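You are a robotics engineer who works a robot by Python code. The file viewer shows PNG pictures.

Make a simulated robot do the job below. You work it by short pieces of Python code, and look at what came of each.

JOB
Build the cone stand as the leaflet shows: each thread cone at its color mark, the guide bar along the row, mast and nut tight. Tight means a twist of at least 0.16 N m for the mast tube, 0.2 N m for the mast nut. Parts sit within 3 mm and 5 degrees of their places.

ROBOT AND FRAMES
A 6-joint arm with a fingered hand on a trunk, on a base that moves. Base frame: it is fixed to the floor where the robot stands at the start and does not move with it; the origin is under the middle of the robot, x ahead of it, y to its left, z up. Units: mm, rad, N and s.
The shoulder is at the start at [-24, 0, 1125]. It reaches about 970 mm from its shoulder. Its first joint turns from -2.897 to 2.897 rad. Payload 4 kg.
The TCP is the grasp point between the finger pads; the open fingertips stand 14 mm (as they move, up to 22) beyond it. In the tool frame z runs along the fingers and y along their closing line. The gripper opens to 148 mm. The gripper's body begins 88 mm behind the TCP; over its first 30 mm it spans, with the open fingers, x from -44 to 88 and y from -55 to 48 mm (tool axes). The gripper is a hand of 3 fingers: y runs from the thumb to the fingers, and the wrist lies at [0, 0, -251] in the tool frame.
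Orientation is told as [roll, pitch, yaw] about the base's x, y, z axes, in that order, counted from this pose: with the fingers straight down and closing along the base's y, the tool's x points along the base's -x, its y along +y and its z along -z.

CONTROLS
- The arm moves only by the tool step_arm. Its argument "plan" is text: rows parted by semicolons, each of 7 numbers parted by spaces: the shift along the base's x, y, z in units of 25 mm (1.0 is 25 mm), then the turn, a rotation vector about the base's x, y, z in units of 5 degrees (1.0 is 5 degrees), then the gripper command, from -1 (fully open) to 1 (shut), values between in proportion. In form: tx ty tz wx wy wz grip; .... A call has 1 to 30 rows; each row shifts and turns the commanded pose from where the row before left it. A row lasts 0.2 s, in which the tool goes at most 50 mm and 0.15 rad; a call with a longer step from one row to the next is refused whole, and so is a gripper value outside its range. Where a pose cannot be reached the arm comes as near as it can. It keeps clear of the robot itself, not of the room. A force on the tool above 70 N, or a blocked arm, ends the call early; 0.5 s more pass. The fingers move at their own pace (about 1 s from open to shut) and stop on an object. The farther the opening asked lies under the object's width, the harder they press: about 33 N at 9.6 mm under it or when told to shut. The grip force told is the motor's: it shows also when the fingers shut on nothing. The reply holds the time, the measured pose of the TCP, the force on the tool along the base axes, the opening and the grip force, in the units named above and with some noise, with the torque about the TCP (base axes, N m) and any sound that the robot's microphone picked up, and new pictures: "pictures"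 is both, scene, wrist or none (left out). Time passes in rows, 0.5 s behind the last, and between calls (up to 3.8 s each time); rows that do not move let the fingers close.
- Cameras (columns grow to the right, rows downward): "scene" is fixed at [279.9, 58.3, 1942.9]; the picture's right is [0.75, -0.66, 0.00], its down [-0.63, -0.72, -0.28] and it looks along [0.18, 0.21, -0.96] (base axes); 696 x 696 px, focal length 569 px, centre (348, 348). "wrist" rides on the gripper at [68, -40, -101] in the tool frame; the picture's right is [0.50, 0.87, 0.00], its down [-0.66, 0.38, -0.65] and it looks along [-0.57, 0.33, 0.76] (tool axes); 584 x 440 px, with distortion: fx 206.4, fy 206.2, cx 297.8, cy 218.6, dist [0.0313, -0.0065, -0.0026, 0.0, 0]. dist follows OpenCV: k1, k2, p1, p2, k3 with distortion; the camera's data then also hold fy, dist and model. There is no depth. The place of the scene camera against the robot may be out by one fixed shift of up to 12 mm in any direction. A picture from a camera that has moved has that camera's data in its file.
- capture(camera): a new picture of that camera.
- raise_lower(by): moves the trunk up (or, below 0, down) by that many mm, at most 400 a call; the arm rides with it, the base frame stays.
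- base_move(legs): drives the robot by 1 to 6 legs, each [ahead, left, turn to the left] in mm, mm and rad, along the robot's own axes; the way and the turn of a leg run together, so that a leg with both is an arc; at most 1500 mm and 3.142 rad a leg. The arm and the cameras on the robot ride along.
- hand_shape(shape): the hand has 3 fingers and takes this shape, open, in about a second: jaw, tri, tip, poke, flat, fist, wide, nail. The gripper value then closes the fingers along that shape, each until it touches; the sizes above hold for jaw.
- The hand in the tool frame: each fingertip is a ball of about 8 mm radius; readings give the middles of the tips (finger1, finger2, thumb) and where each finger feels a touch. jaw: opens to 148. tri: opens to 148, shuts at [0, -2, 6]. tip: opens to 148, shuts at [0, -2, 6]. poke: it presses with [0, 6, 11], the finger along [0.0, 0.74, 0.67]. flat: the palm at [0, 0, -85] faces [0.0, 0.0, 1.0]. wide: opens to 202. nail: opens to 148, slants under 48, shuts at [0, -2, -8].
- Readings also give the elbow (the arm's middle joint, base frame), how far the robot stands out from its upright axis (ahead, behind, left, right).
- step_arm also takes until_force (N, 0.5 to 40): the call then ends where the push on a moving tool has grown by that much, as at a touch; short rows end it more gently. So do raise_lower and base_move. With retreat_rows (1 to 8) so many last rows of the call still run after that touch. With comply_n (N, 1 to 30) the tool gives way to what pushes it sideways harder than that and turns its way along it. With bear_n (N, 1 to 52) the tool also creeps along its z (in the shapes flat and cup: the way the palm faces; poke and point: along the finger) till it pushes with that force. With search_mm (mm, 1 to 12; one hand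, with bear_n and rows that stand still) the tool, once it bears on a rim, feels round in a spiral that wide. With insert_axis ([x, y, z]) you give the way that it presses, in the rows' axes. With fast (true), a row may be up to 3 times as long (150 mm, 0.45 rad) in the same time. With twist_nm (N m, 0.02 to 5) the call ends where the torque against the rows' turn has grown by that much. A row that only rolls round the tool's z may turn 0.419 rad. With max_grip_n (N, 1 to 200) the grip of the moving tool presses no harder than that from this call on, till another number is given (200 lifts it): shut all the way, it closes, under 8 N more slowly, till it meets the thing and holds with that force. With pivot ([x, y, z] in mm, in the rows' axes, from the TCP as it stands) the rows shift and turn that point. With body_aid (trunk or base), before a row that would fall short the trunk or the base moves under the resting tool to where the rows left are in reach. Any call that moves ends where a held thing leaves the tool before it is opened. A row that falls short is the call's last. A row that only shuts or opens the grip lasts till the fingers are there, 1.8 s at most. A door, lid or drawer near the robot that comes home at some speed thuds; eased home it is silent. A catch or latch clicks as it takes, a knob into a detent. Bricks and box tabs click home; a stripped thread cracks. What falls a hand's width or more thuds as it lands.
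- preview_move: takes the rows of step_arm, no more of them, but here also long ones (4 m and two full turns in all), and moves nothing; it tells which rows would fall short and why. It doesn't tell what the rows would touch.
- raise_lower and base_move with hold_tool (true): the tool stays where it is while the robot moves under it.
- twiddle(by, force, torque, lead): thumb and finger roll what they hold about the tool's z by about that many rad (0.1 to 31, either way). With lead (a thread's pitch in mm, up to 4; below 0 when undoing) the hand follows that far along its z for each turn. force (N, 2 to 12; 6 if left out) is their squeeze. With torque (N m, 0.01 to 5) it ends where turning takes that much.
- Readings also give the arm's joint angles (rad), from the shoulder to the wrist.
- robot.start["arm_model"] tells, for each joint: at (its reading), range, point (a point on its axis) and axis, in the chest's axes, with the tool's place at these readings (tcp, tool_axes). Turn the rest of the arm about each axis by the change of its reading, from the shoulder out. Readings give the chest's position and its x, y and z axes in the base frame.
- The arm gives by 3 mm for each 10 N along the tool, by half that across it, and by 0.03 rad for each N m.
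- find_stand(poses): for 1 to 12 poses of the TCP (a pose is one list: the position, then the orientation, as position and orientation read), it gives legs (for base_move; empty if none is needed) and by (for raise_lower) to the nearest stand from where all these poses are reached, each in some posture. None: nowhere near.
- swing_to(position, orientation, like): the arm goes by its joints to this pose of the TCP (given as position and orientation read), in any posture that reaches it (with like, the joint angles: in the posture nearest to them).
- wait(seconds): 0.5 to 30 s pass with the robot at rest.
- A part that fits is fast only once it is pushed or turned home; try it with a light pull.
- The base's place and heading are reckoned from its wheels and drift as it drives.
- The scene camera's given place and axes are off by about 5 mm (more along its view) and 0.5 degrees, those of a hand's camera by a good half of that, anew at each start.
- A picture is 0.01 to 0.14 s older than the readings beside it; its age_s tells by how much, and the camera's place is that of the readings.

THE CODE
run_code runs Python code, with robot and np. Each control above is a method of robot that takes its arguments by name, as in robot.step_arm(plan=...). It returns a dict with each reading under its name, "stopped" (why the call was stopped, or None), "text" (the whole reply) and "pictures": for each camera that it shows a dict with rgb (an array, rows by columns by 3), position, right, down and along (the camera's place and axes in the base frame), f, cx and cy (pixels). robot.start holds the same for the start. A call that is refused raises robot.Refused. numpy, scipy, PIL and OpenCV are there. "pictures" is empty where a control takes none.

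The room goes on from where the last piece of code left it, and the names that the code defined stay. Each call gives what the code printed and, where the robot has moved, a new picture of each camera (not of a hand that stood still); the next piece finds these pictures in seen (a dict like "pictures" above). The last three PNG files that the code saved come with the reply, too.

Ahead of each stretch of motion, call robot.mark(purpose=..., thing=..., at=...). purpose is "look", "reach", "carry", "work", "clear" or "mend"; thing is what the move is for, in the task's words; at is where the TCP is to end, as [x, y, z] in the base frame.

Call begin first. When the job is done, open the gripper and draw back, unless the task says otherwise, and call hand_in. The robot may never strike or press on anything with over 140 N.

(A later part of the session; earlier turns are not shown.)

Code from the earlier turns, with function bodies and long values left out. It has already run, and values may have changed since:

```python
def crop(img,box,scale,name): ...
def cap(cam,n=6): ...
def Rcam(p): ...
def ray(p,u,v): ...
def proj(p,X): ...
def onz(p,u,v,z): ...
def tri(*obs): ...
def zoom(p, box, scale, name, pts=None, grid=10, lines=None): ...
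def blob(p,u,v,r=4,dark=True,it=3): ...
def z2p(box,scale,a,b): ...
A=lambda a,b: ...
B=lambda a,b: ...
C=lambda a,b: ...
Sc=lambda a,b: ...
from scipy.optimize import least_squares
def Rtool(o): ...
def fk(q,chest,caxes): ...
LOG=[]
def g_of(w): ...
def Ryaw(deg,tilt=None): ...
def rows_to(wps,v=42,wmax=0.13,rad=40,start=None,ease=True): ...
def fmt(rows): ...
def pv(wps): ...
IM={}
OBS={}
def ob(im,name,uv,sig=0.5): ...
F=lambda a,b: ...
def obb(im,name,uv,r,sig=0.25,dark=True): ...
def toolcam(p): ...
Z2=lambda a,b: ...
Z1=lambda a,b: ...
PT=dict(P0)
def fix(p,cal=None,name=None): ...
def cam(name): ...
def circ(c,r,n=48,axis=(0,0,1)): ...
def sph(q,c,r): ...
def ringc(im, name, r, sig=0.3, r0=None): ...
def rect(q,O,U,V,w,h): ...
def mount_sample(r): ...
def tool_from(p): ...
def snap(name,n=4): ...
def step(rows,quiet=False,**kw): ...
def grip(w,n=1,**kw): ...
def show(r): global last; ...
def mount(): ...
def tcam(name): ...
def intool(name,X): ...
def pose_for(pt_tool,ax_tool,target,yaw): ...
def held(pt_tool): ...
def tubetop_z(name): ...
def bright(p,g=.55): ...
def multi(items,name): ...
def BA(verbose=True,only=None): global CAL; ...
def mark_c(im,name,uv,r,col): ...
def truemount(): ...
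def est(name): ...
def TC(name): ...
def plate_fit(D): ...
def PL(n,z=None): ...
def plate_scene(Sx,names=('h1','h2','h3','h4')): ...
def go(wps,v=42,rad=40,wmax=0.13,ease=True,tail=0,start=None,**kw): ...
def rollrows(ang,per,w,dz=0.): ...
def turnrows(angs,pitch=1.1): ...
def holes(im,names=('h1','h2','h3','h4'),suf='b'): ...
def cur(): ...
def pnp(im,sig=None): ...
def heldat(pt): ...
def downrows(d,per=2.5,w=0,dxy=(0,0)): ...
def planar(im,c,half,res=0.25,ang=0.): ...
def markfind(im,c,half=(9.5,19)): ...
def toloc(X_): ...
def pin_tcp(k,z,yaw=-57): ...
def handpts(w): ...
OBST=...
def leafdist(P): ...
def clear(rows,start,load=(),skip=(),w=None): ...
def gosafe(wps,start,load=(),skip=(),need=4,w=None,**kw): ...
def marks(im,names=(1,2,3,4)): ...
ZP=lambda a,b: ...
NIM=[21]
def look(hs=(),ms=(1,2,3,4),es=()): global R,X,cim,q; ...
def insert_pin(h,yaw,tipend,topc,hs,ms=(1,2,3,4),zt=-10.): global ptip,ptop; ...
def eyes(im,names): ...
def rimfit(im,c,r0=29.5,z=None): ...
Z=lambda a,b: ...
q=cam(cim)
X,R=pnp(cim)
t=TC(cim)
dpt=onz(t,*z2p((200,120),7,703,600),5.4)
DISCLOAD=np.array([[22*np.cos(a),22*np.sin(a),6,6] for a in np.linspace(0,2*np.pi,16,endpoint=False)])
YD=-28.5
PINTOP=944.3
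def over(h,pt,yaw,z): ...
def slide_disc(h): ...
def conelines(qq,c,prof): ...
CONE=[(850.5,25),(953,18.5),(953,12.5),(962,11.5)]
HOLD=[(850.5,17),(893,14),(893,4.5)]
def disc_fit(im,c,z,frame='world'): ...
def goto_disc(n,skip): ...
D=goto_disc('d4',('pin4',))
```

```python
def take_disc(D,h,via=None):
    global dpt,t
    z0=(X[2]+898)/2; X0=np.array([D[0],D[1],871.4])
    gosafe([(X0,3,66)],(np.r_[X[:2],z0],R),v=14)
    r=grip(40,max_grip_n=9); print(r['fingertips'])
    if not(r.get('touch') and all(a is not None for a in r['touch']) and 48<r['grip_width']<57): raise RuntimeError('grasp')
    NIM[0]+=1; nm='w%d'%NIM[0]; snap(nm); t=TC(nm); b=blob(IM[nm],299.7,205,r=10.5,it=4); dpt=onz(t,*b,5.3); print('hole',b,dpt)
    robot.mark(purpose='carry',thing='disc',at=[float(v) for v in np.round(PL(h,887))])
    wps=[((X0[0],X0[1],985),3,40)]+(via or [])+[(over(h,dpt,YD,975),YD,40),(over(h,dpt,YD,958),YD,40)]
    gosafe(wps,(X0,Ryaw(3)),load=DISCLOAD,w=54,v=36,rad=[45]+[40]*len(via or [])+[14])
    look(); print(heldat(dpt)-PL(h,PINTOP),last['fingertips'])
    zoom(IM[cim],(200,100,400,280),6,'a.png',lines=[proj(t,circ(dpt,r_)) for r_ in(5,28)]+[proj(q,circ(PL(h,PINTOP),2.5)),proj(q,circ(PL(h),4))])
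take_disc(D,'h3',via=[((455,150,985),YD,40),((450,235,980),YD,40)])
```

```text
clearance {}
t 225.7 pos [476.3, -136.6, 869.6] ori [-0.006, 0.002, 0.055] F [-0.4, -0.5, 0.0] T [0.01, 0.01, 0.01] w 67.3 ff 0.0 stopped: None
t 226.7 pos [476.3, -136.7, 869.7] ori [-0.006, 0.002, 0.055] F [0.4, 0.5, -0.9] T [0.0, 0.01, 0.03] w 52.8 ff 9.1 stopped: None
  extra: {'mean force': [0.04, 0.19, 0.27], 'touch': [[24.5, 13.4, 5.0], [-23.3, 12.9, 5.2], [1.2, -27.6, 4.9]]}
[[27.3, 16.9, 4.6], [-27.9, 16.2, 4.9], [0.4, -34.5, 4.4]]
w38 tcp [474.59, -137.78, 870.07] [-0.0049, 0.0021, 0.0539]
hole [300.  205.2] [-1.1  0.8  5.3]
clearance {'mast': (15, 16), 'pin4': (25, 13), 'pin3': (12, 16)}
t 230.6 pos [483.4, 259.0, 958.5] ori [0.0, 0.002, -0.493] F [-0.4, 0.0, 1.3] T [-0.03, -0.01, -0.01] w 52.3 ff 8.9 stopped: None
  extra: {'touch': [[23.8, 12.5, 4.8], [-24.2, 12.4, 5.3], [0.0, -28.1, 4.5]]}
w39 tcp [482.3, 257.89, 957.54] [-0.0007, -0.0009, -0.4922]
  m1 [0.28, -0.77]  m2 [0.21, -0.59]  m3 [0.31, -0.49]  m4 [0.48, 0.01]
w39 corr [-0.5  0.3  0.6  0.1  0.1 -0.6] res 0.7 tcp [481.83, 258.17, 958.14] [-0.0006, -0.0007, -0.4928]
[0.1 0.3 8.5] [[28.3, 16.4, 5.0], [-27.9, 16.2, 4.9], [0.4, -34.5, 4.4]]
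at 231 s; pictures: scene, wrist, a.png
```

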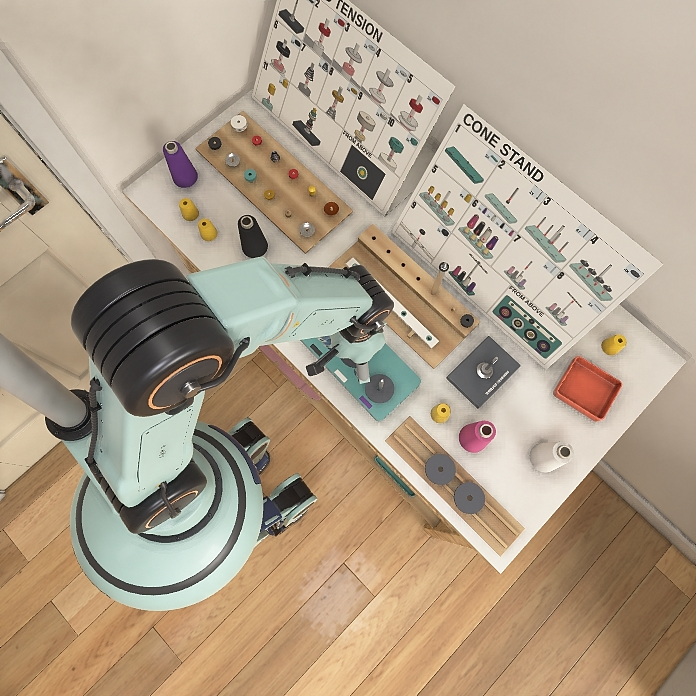

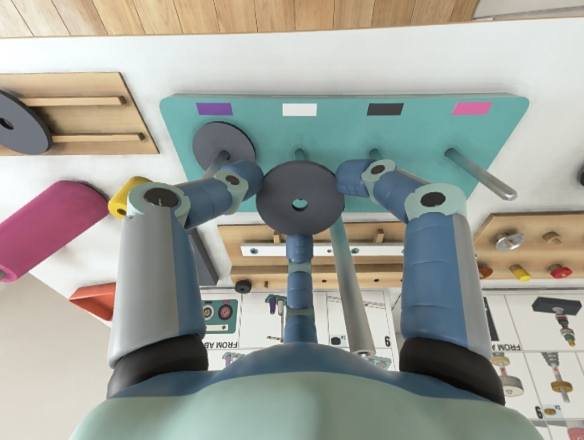

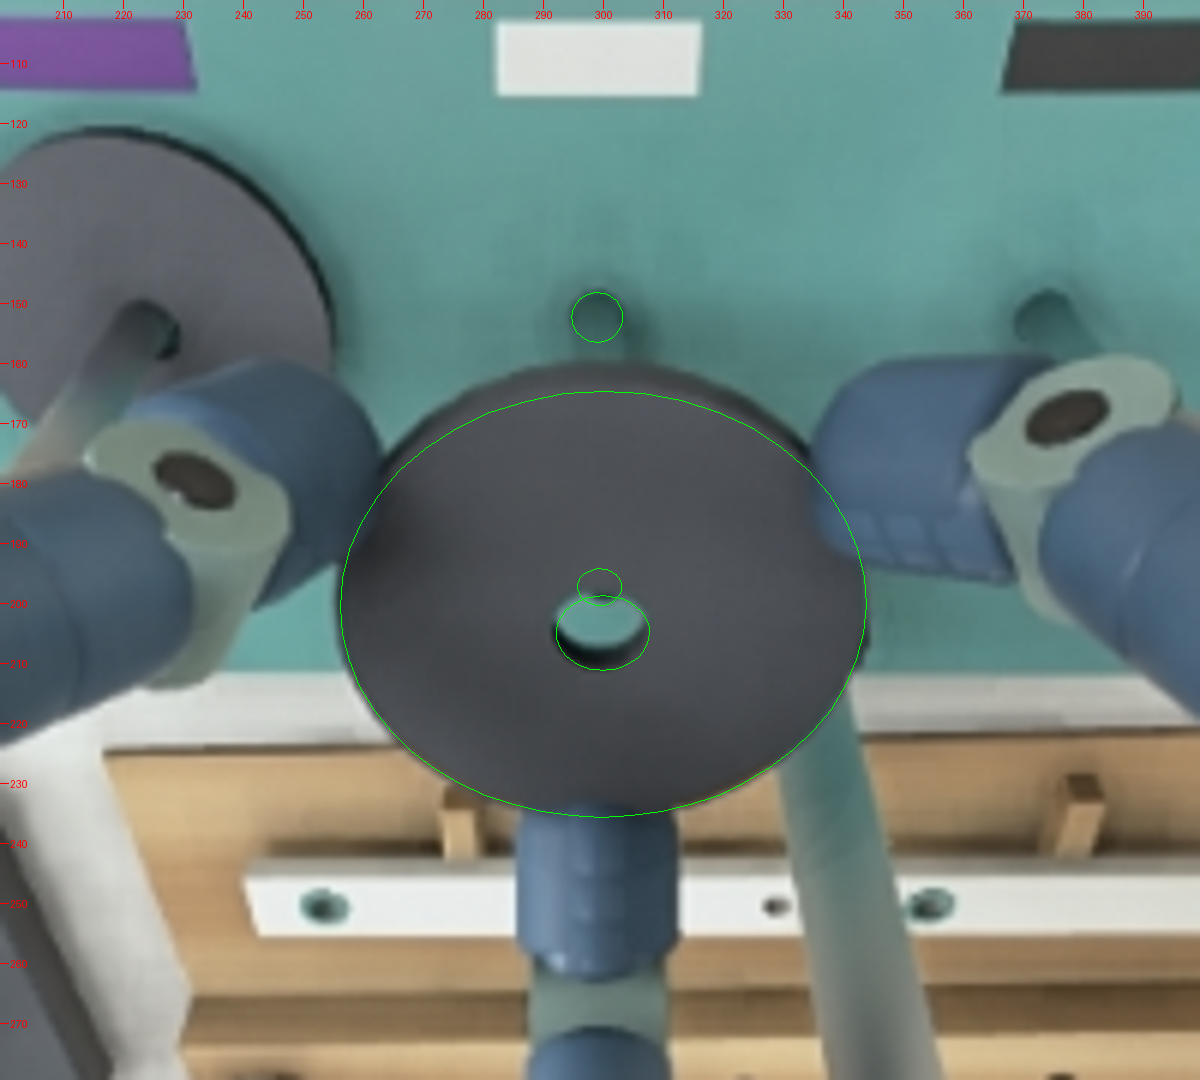

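```python
def held_disc(im):
    """fit centre and height of the held disc from its outline (tool frame)"""
    t=TC(im); g=IM[im]['rgb'].astype(np.float32); c=np.array([0,0,4.5])
    from scipy.ndimage import map_coordinates
    G=g[...,1]
    for it in range(3):
        pts=[]
        for a in np.radians(np.r_[np.arange(62,126,4),np.arange(174,238,4)]):
            s=np.linspace(25,31.5,66); P=c+np.c_[s*np.cos(a),s*np.sin(a),0*s]; uv=proj(t,P); v=map_coordinates(G,[uv[:,1],uv[:,0]],order=1)
            lo,hi=np.median(v[:8]),np.median(v[-8:])
            if hi-lo>30:
                k=np.argmax(v>(lo+hi)/2); pts.append(uv[k])
        pts=np.array(pts)
        def res(c_): return np.array([np.linalg.norm(onz(t,*p,c_[2])[:2]-c_[:2])-28.05 for p in pts]+[(c_[2]-4.5)*.1])
        c=least_squares(res,c,loss='soft_l1',f_scale=.15).x
    return c,len(pts)
print(held_disc('w35'),held_disc(cim), onz(t,299.5,204.2,3.8))
dpt=(held_disc(cim)[0]+onz(t,299.5,204.2,3.8))/2; print(dpt,heldat(dpt)-PL('h3',PINTOP))
r=slide_disc('h3')
zoom(IM[cim],(200,100,400,300),6,'a.png',lines=[proj(t,circ(dpt,r_)) for r_ in(5,28)]+[proj(q,circ(PL('h3',PINTOP),2.5))])
if r['stopped'] is None:
    robot.mark(purpose='clear',thing='disc',at=[483,258,975]); r=grip(64)
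```

```text
(array([-1.1,  1. ,  5.3]), 30) (array([ 0.9, -0.4,  2.9]), 29) [ 0.4 -0.4  3.8]
[ 0.7 -0.4  3.4] [-2.   0.  10.5]
clearance {'mast': (7, 7), 'pin2': (18, 11), 'pin4': (18, 15)}
t 234.3 pos [484.5, 259.2, 886.7] ori [0.001, -0.001, -0.501] F [-0.1, 0.4, 0.3] T [0.02, 0.0, 0.0] w 52.6 ff 8.7 stopped: None
  extra: {'touch': [[23.1, 11.6, 4.6], [-24.1, 11.9, 5.2], [0.4, -29.0, 4.8]]}
[[28.3, 16.4, 5.0], [-28.1, 15.2, 4.7], [0.4, -34.5, 4.4]]
w40 tcp [484.22, 258.54, 886.76] [0.0008, 0.001, -0.5019]
  m2 [0.72, 0.49]  m3 [0.45, 0.42]  m4 [0.51, 0.53]
w40 corr [-0.6 -0.4  0.1 -0.4  0.1  0.5] res 0.7 tcp [483.64, 258.11, 886.83] [0.0003, 0.0009, -0.5014]
disc [-0.2 -0.  13.2]
t 235.5 pos [484.6, 259.2, 886.8] ori [0.001, -0.001, -0.501] F [-0.5, -1.0, 0.0] T [0.01, -0.01, -0.03] w 64.6 ff 0.1 stopped: None
  extra: {'mean force': [0.05, 0.1, 0.1]}
at 236 s; pictures: scene, wrist, a.png
```

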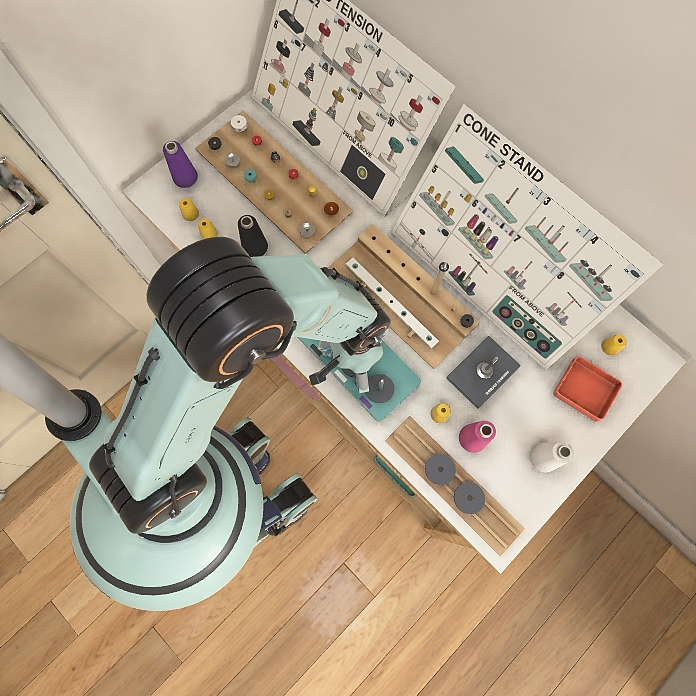

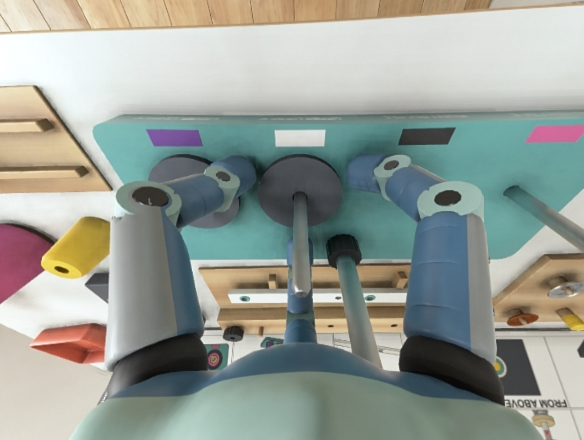

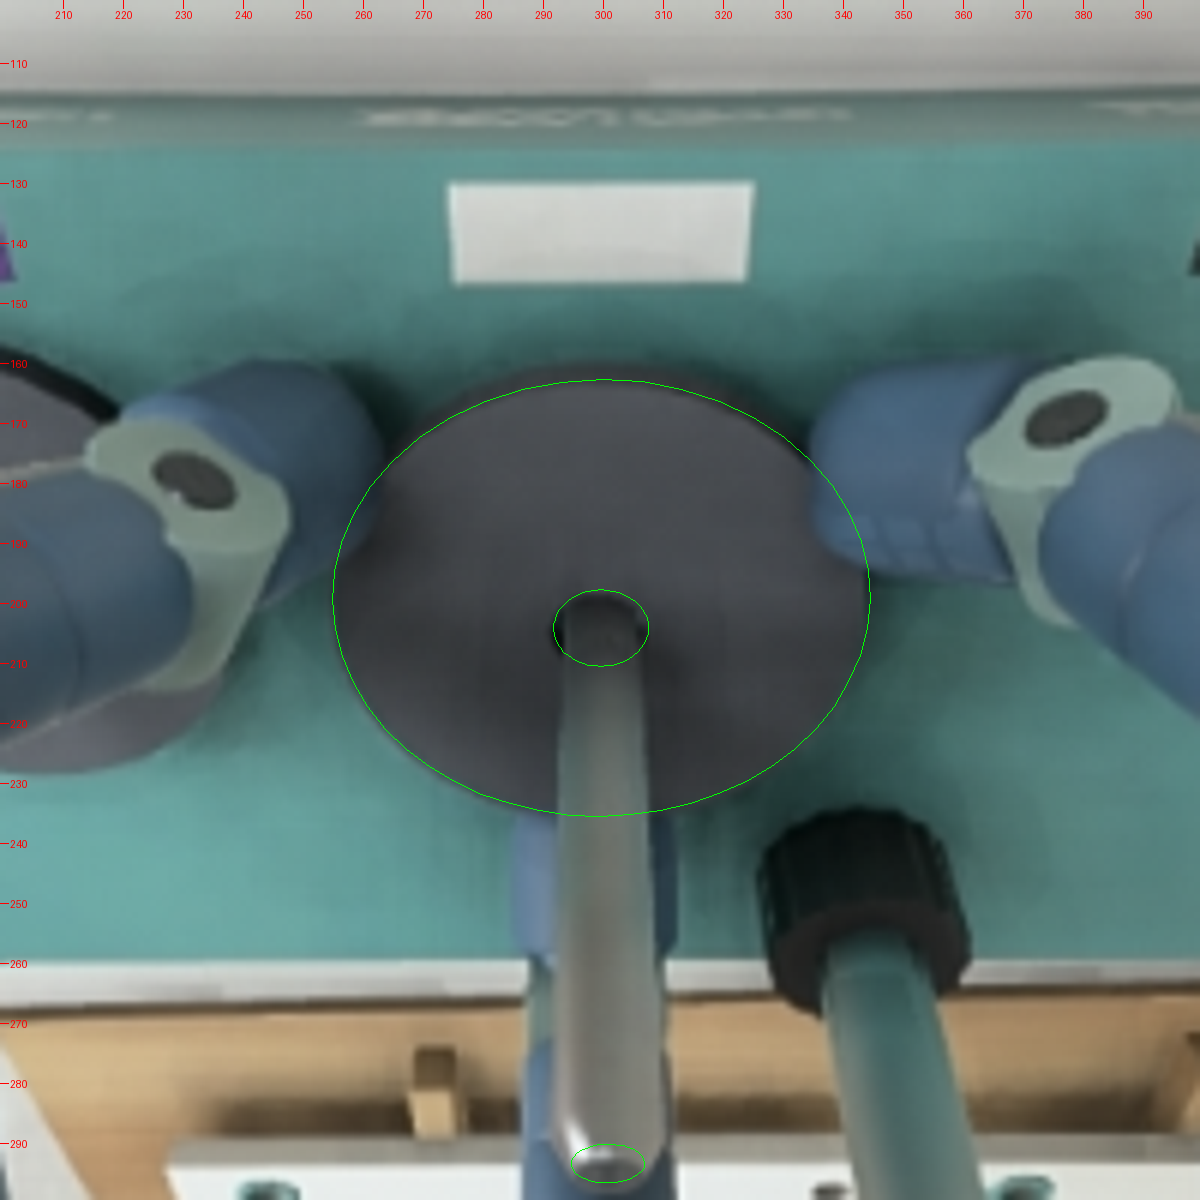

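```python
def take_disc(D,h,via=None):
    global dpt,t
    z0=(X[2]+898)/2; X0=np.array([D[0],D[1],871.8])
    gosafe([(X0,3,66)],(np.r_[X[:2],z0],R),v=14)
    r=grip(40,max_grip_n=9); print(r['fingertips'])
    if not(r.get('touch') and all(a is not None for a in r['touch']) and 48<r['grip_width']<57): raise RuntimeError('grasp')
    NIM[0]+=1; nm='w%d'%NIM[0]; snap(nm); t=TC(nm); dpt=np.array([-.3,.3,4.6])
    robot.mark(purpose='carry',thing='disc',at=[float(v) for v in np.round(PL(h,887))])
    wps=[((X0[0],X0[1],985),3,40)]+(via or [])+[(over(h,dpt,YD,975),YD,40),(over(h,dpt,YD,959),YD,40)]
    gosafe(wps,(X0,Ryaw(3)),load=DISCLOAD,w=54,v=36,rad=[40]+[30]*len(via or [])+[14])
    look(); dpt,n_=held_disc(cim); print('disc',dpt,n_,heldat(dpt)-PL(h,PINTOP),last['fingertips'])
    zoom(IM[cim],(200,100,400,280),6,'a.png',lines=[proj(t,circ(dpt,r_)) for r_ in(5,28)]+[proj(q,circ(PL(h,PINTOP),2.5)),proj(q,circ(PL(h),4))])
D=goto_disc('d3',('pin3',))
assert np.linalg.norm(D[:2]-PT['d3'][:2])<2.5
take_disc(D,'h2',via=[((432,215,985),YD,40),((432,320,982),YD,40)])
```

```text
clearance {'mast': (8, 1), 'pink': (10, 12), 'pin2': (18, 0), 'pin4': (18, 0)}
t 238.7 pos [474.6, -67.1, 897.1] ori [0.001, 0.0, 0.056] F [-0.9, 0.2, 1.2] T [0.0, -0.02, 0.01] w 66.7 ff 0.1 stopped: None
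w41 tcp [472.58, -68.63, 898.53] [0.0027, -0.0004, 0.0565]
  m4 [0.14, 1.76]
w41 corr [ 0.1 -0.2 -0.5 -0.4  0.  -0.1] res 0.1 tcp [472.65, -68.89, 898.03] [0.0023, -0.0003, 0.0564]
d3 [473.4 -68.3 866.2] 5.06 [473.1 -67.8 866.6]
clearance {'pink': (11, 3)}
t 239.8 pos [475.0, -66.6, 871.8] ori [0.001, 0.0, 0.056] F [-0.5, 0.2, 0.6] T [0.02, -0.03, 0.0] w 66.4 ff 0.0 stopped: None
t 240.9 pos [474.9, -66.7, 872.0] ori [0.001, 0.0, 0.056] F [0.7, 0.2, 0.2] T [0.04, -0.03, 0.01] w 50.7 ff 9.4 stopped: None
  extra: {'mean force': [0.07, -0.04, -0.02], 'touch': [[24.3, 12.7, 6.6], [-23.6, 13.3, 5.7], [0.6, -25.9, 6.1]]}
[[27.9, 16.9, 5.6], [-29.6, 16.1, 6.2], [-0.2, -33.0, 6.9]]
w42 tcp [473.8, -66.86, 872.38] [0.0013, -0.0018, 0.055]
clearance {'mast': (14, 15), 'pink': (15, 0), 'pin2': (13, 16), 'pin4': (29, 10), 'pin3': (28, 12)}
t 244.7 pos [481.8, 330.4, 957.6] ori [-0.002, 0.0, -0.498] F [-0.4, -0.7, 0.5] T [-0.01, 0.01, 0.0] w 51.0 ff 9.3 stopped: None
  extra: {'touch': [[24.0, 14.1, 5.3], [-23.8, 13.5, 5.8], [0.6, -27.2, 5.7]]}
w43 tcp [481.34, 328.42, 958.8] [-0.0023, 0.0001, -0.4969]
  m1 [-0.0, -0.93]  m2 [-0.06, -0.49]  m3 [-0.23, -0.2]  m4 [-0.11, 0.91]
w43 corr [-0.2  0.5  1.5 -0.5 -0.  -0. ] res 1.3 tcp [481.09, 328.91, 960.25] [-0.0027, -0.0001, -0.4969]
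disc [0.7 0.7 4.8] 29 [-0.4  1.8 11.2] [[29.1, 15.7, 5.1], [-28.0, 16.1, 4.6], [-0.2, -33.0, 6.9]]
at 245 s; pictures: scene, wrist, a.png
```

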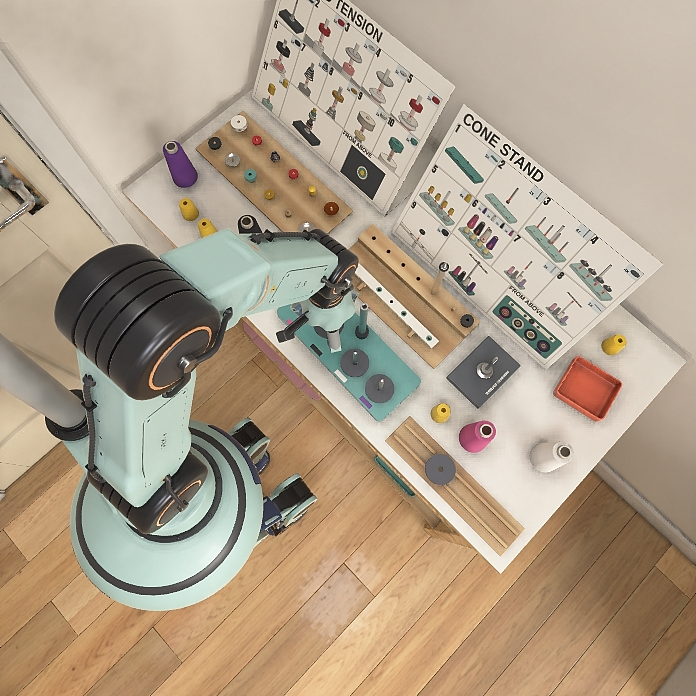

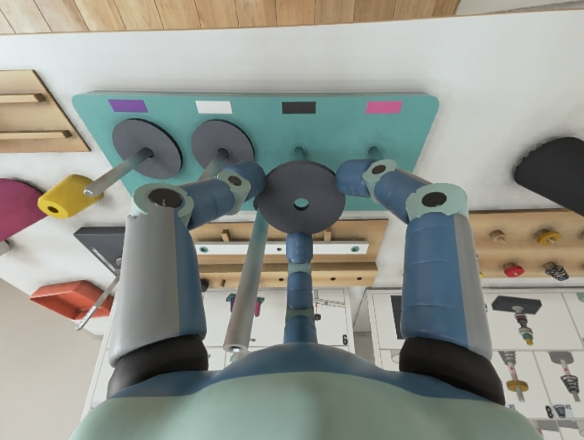

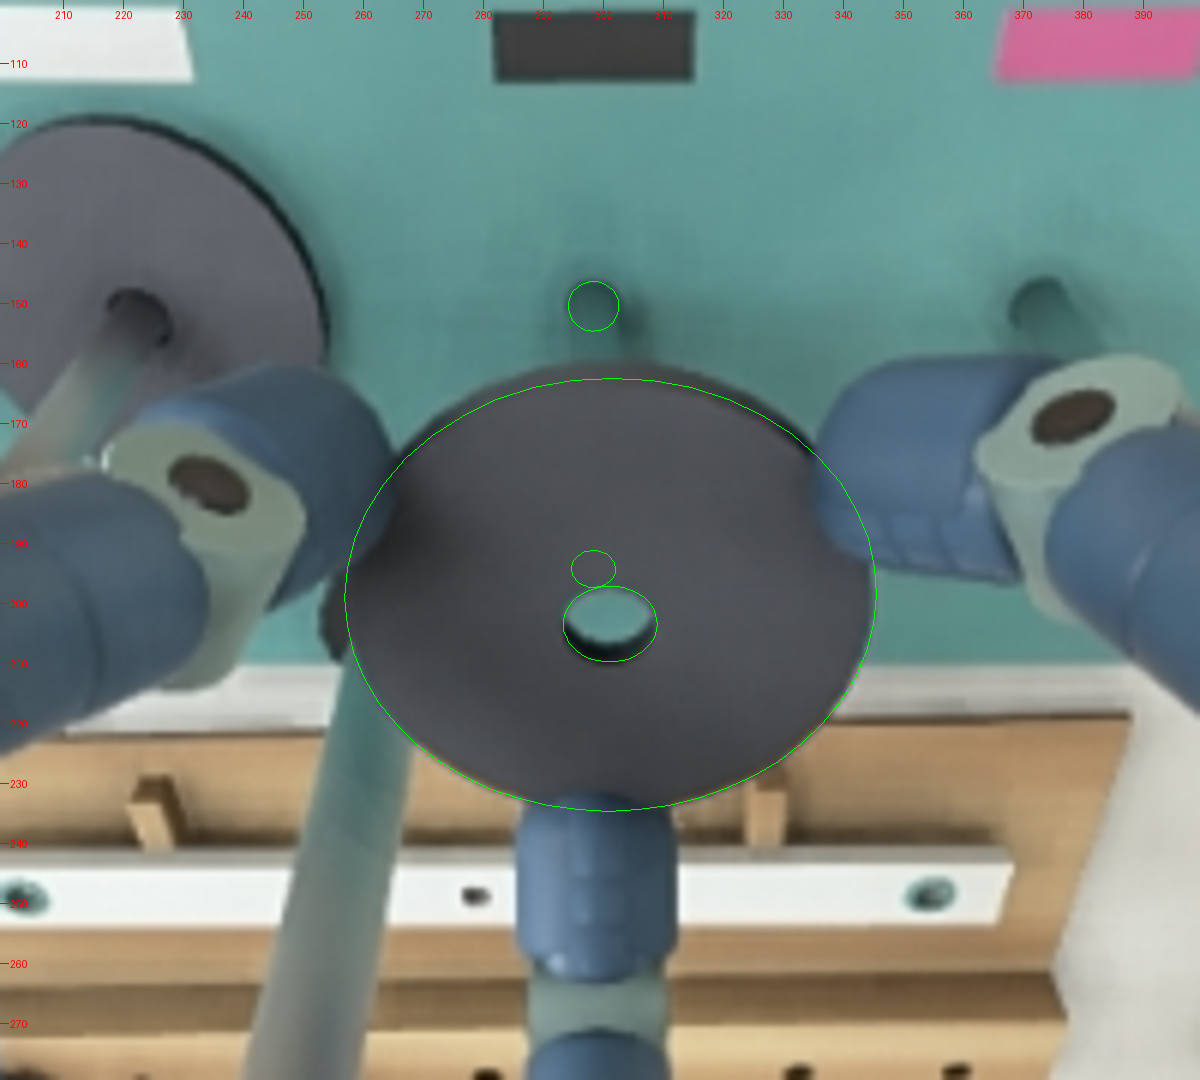

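```python
r=slide_disc('h2'); assert r['stopped'] is None
robot.mark(purpose='clear',thing='disc',at=[481,328,975]); r=grip(64); snap('tmp'); zoom(IM['tmp'],(150,100,450,300),4,'b.png')
n='d2'; robot.mark(purpose='reach',thing='disc',at=[469,4,871])
gosafe([((X[0],X[1],985),YD,66),((430,310,985),YD,66),((432,215,985),YD,66),((*PT[n][:2],985),3,68),((*PT[n][:2],898),3,68)],(X,R),skip=('pin2',),rad=[20,25,40,35])
look(ms=(4,)); D,rr=disc_fit(cim,PT[n],866.2); print(D,rr); assert np.linalg.norm(D[:2]-PT[n][:2])<2.5
take_disc(D,'h1',via=[((432,215,985),YD,40),((432,330,985),YD,40)])
```

```text
clearance {'mast': (7, 8), 'pin1': (19, 16), 'pin3': (18, 16)}
t 248.5 pos [482.0, 328.6, 885.7] ori [-0.002, -0.003, -0.496] F [-0.6, 0.9, 1.3] T [-0.01, 0.01, 0.06] w 50.3 ff 9.3 stopped: None
  extra: {'touch': [[23.5, 13.5, 5.9], [-24.5, 12.3, 5.0], [-0.6, -26.3, 6.5]]}
[[27.9, 16.2, 5.2], [-29.4, 16.3, 5.6], [-0.2, -33.0, 6.9]]
w44 tcp [482.03, 327.13, 885.15] [-0.0012, -0.0015, -0.497]
  m1 [-0.06, -0.57]  m2 [0.03, -0.14]  m3 [-0.23, 0.22]
w44 corr [-0.1  0.1  0.6 -0.  -0.   0.6] res 0.7 tcp [481.9, 327.31, 885.76] [-0.0012, -0.0015, -0.4964]
disc [ 0.4  0.2 10.7]
t 249.6 pos [482.0, 328.6, 885.9] ori [0.001, -0.002, -0.498] F [-0.3, -0.1, 0.3] T [0.02, -0.01, -0.01] w 64.1 ff 0.1 stopped: None
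  extra: {'mean force': [0.11, -0.21, -0.07]}
tmp tcp [482.11, 327.13, 885.41] [-0.0007, -0.0021, -0.4972]
clearance {'mast': (7, 0), 'pink': (14, 13), 'pin1': (18, 0), 'pin4': (27, 7), 'pin3': (17, 0), 'y3': (28, 14)}
t 252.9 pos [470.1, 3.2, 898.6] ori [-0.001, -0.003, 0.051] F [-0.5, 0.0, -0.2] T [0.01, 0.04, 0.0] w 67.4 ff 0.0 stopped: None
w45 tcp [467.97, 2.31, 899.77] [-0.0002, -0.0026, 0.0508]

[469.5   3.9 866.2] 5.11
clearance {'pink': (13, 0), 'y3': (18, 3)}
t 254.0 pos [470.6, 6.3, 871.1] ori [-0.001, -0.003, 0.051] F [0.7, -0.6, 0.9] T [-0.02, -0.02, 0.0] w 66.4 ff 0.0 stopped: None
t 255.0 pos [470.6, 6.4, 871.2] ori [-0.001, -0.003, 0.051] F [-0.2, 0.9, 0.3] T [0.02, -0.02, 0.03] w 50.9 ff 8.7 stopped: None
  extra: {'mean force': [-0.25, 0.04, 0.09], 'touch': [[26.0, 13.2, 6.2], [-23.4, 12.6, 5.8], [1.3, -26.5, 5.0]]}
[[28.8, 16.6, 6.5], [-27.6, 15.7, 5.0], [0.6, -32.9, 6.1]]
w46 tcp [470.42, 5.83, 871.98] [-0.0006, -0.0044, 0.0516]
clearance {'mast': (22, 12), 'pink': (14, 0), 'pin1': (13, 16), 'pin2': (26, 13), 'pin4': (28, 8), 'y3': (23, 0)}
t 258.8 pos [481.2, 400.7, 957.6] ori [-0.005, -0.001, -0.498] F [-0.7, -0.1, -0.8] T [-0.02, 0.0, 0.0] w 51.1 ff 9.4 stopped: None
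  extra: {'touch': [[25.1, 11.8, 5.6], [-23.4, 12.5, 6.1], [0.3, -28.4, 5.1]]}
w47 tcp [479.81, 400.22, 959.17] [-0.0045, -0.0007, -0.5003]
  m1 [-0.31, 0.92]  m2 [-0.33, 0.92]  m3 [-0.57, 0.66]  m4 [-0.51, 1.08]
w47 corr [ 0.3 -0.7 -0.1 -0.7 -0.2  0.5] res 1.2 tcp [480.17, 399.45, 959.12] [-0.005, -0.0011, -0.4998]
disc [0.  1.  5.4] 28 [1.1 2.3 9.4] [[30.2, 15.0, 6.5], [-26.3, 16.4, 5.9], [0.6, -32.9, 6.1]]
at 259 s; pictures: scene, wrist, b.png, a.png
```

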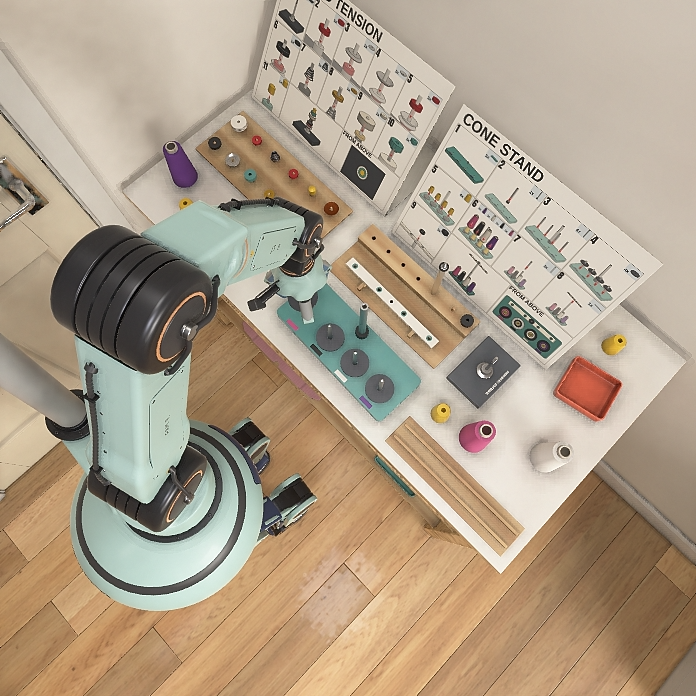

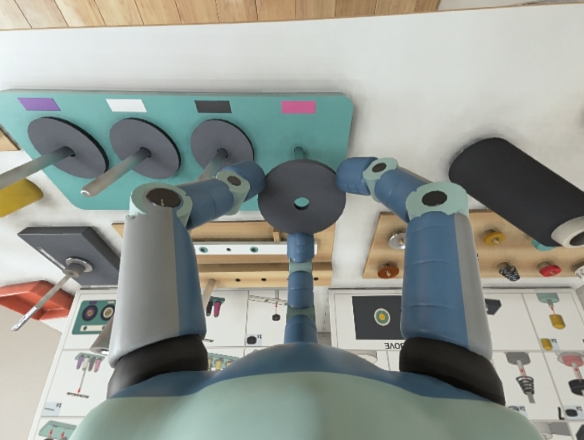

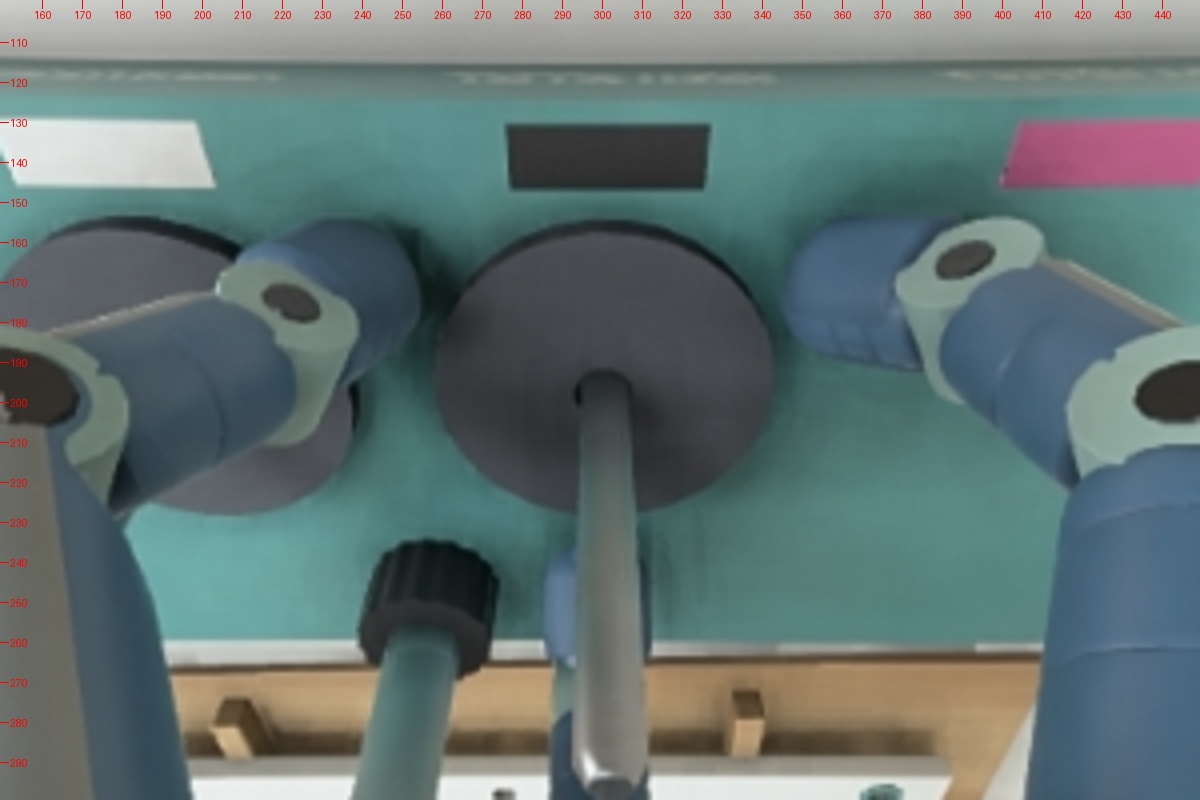

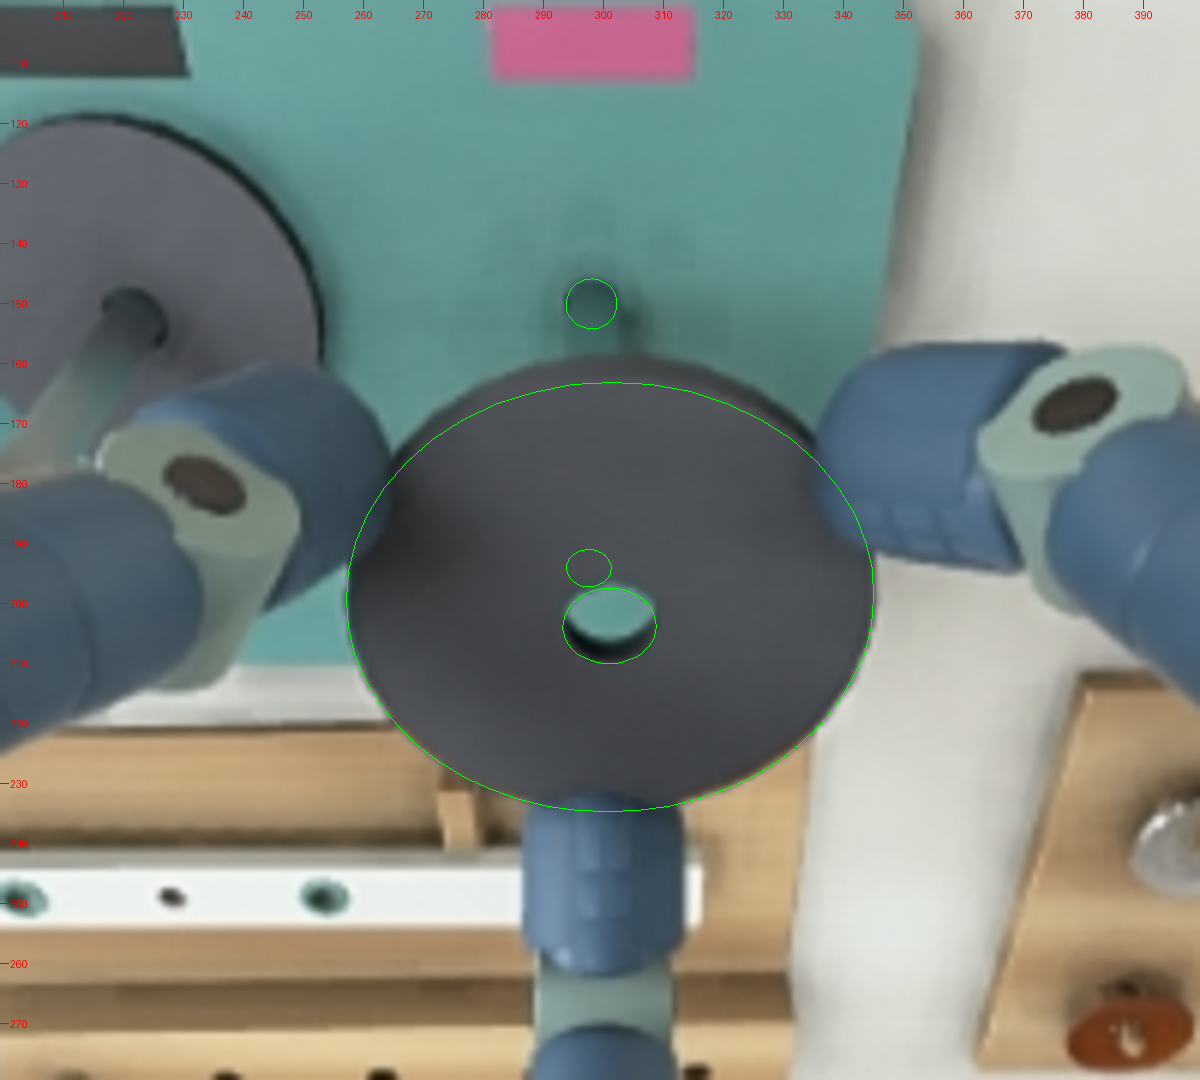

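```python
dpt=dpt+[.35,-.2,-.2]
r=slide_disc('h1'); assert r['stopped'] is None
robot.mark(purpose='clear',thing='disc',at=[479,398,975]); r=grip(64); snap('tmp'); zoom(IM['tmp'],(150,100,450,300),4,'b.png')
print(PT['y1'],PT['y2'],PT['black'],PT['purple'])
OBST['black']=(*PT['black'][:2],22,962); OBST['purple']=(*PT['purple'][:2],22,962); OBST['y1']=(*PT['y1'][:2],16,893)
robot.mark(purpose='reach',thing='cone holder',at=[442,673,882])
gosafe([((X[0],X[1],990),YD,66),((*PT['y2'][:2],990),YD,48),((*PT['y2'][:2],922),YD,48)],(X,R),skip=('pin1',),rad=[35,35])
look(ms=())
zoom(IM[cim],(220,100,460,280),6,'a.png',lines=conelines(q,PT['y2'],HOLD)+conelines(q,PT['y1'],HOLD))
```

```text
clearance {'pin2': (18, 12)}
t 262.4 pos [480.7, 398.3, 885.0] ori [-0.003, -0.001, -0.498] F [-0.3, -0.3, 0.0] T [0.0, -0.01, 0.01] w 51.5 ff 9.3 stopped: None
  extra: {'touch': [[25.3, 11.7, 4.9], [-23.4, 12.8, 6.1], [0.2, -28.2, 5.1]]}
[[29.1, 15.1, 4.8], [-28.5, 16.1, 6.0], [0.6, -32.9, 6.1]]
w48 tcp [479.54, 397.33, 886.59] [-0.0038, -0.0007, -0.4996]
  m1 [-0.03, 0.25]  m2 [0.36, 0.66]
w48 corr [-0.4 -0.3  0.7  0.1  0.  -1. ] res 1.0 tcp [479.15, 396.99, 887.28] [-0.0037, -0.0006, -0.5006]
disc [-0.3 -0.2 11.8]
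t 263.4 pos [480.7, 398.3, 885.2] ori [-0.003, -0.002, -0.498] F [1.1, 0.5, -0.8] T [0.0, 0.03, 0.0] w 64.2 ff 0.0 stopped: None
  extra: {'mean force': [-0.08, -0.17, -0.05]}
tmp tcp [479.49, 397.38, 886.84] [-0.0035, -0.0011, -0.4991]
[442.6 737.5 892.7] [443.6 674.5 892.7] [496.1 584.7 962.3] [486.8 812.5 962.3]
clearance {'black': (15, 7), 'pin2': (18, 0), 'y1': (26, 11)}
t 266.2 pos [444.7, 676.2, 920.1] ori [0.0, 0.006, -0.497] F [-0.8, -0.6, 0.3] T [0.03, -0.03, 0.05] w 47.4 ff 0.1 stopped: None
w49 tcp [443.53, 675.98, 919.99] [-0.0017, 0.0051, -0.4973]
at 266 s; pictures: scene, wrist, b.png, a.png
```

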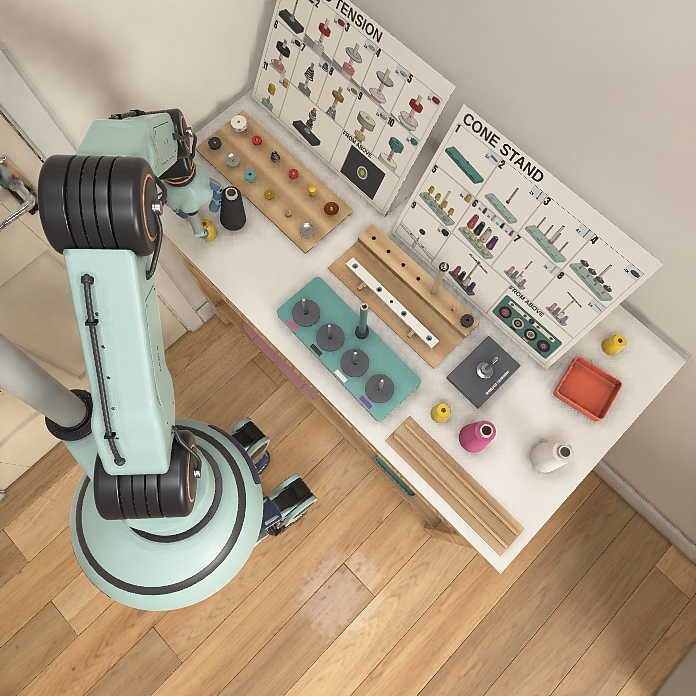

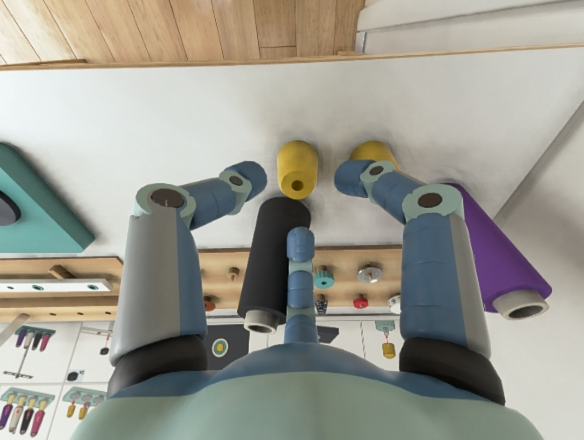

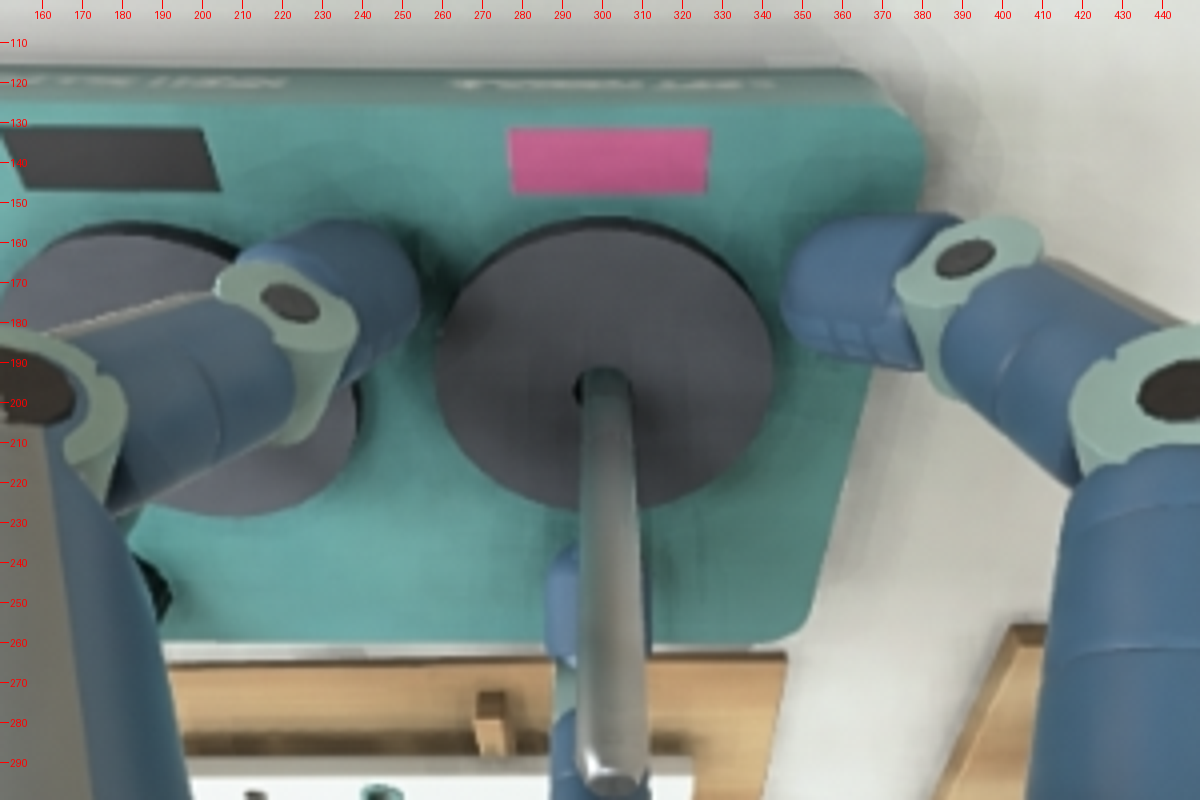

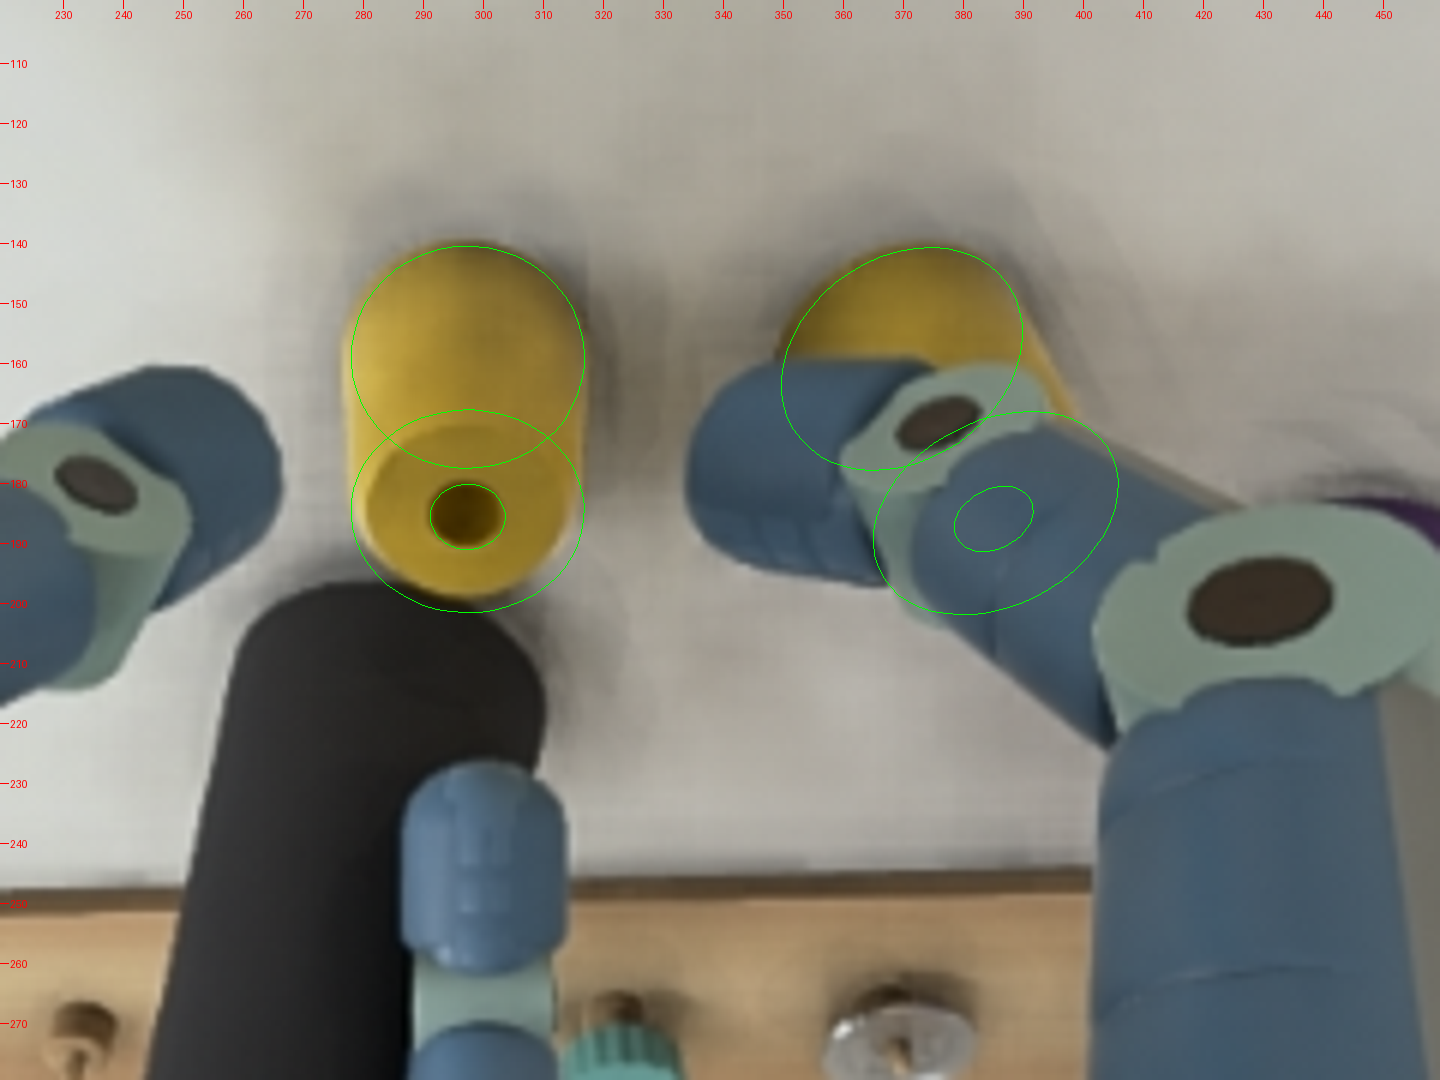

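```python
S4=cap('scene',8); qs=fix(S4)
b=blob(S4,229,193,r=4.5); print(b,onz(qs,*b,961.7)); print(onz(q,261,328,961.7), tri((qs,*b),(q,261,328)))
multi([(IM[k],(400,100,584,300),3,conelines(cam(k),PT['black'],CONE)) for k in('w43','w47','w48')],'a.png')
zoom(S4,(150,120,330,280),7,'b.png',lines=conelines(qs,PT['black'],CONE))
print(LOG[-1])
```

```text
[231.  192.1] [513.  652.3 961.7]
[516.  651.  961.7] (array([512.6, 651.5, 963. ]), [0.0, 0.0])
clock: 266.2
position: [444.7, 676.2, 920.1]
orientation: [0.0, 0.006, -0.497]
force: [-0.8, -0.6, 0.3]
wrist_torque: [0.03, -0.03, 0.05]
grip_width: 47.4
finger_force: 0.1
shape: tip
fingertips: [[28.7, 16.0, 5.9], [-27.3, 16.5, 5.7], [0.0, -31.3, 5.9]]
joint angles: [-0.892, 0.557, 0.0, 1.77, -0.147, 0.738, -0.075]
elbow: [300.5, 458.1, 1398.7]
joints allow a turn about the tool's z of: [2.967, -2.793]
trunk travel left (down, up): [-275.0, 42.0]
robot x, y, heading: [144.6, 279.7, 0.002]
stands out: [373.0, 278.0, 460.0, 260.0]
chest position: [87.5, 279.9, 1128.6]
chest axes: [[0.9912, 0.0018, -0.1322], [-0.0018, 1.0, -0.0002], [0.1322, 0.0004, 0.9912]]
at 266 s; pictures: a.png, b.png
```

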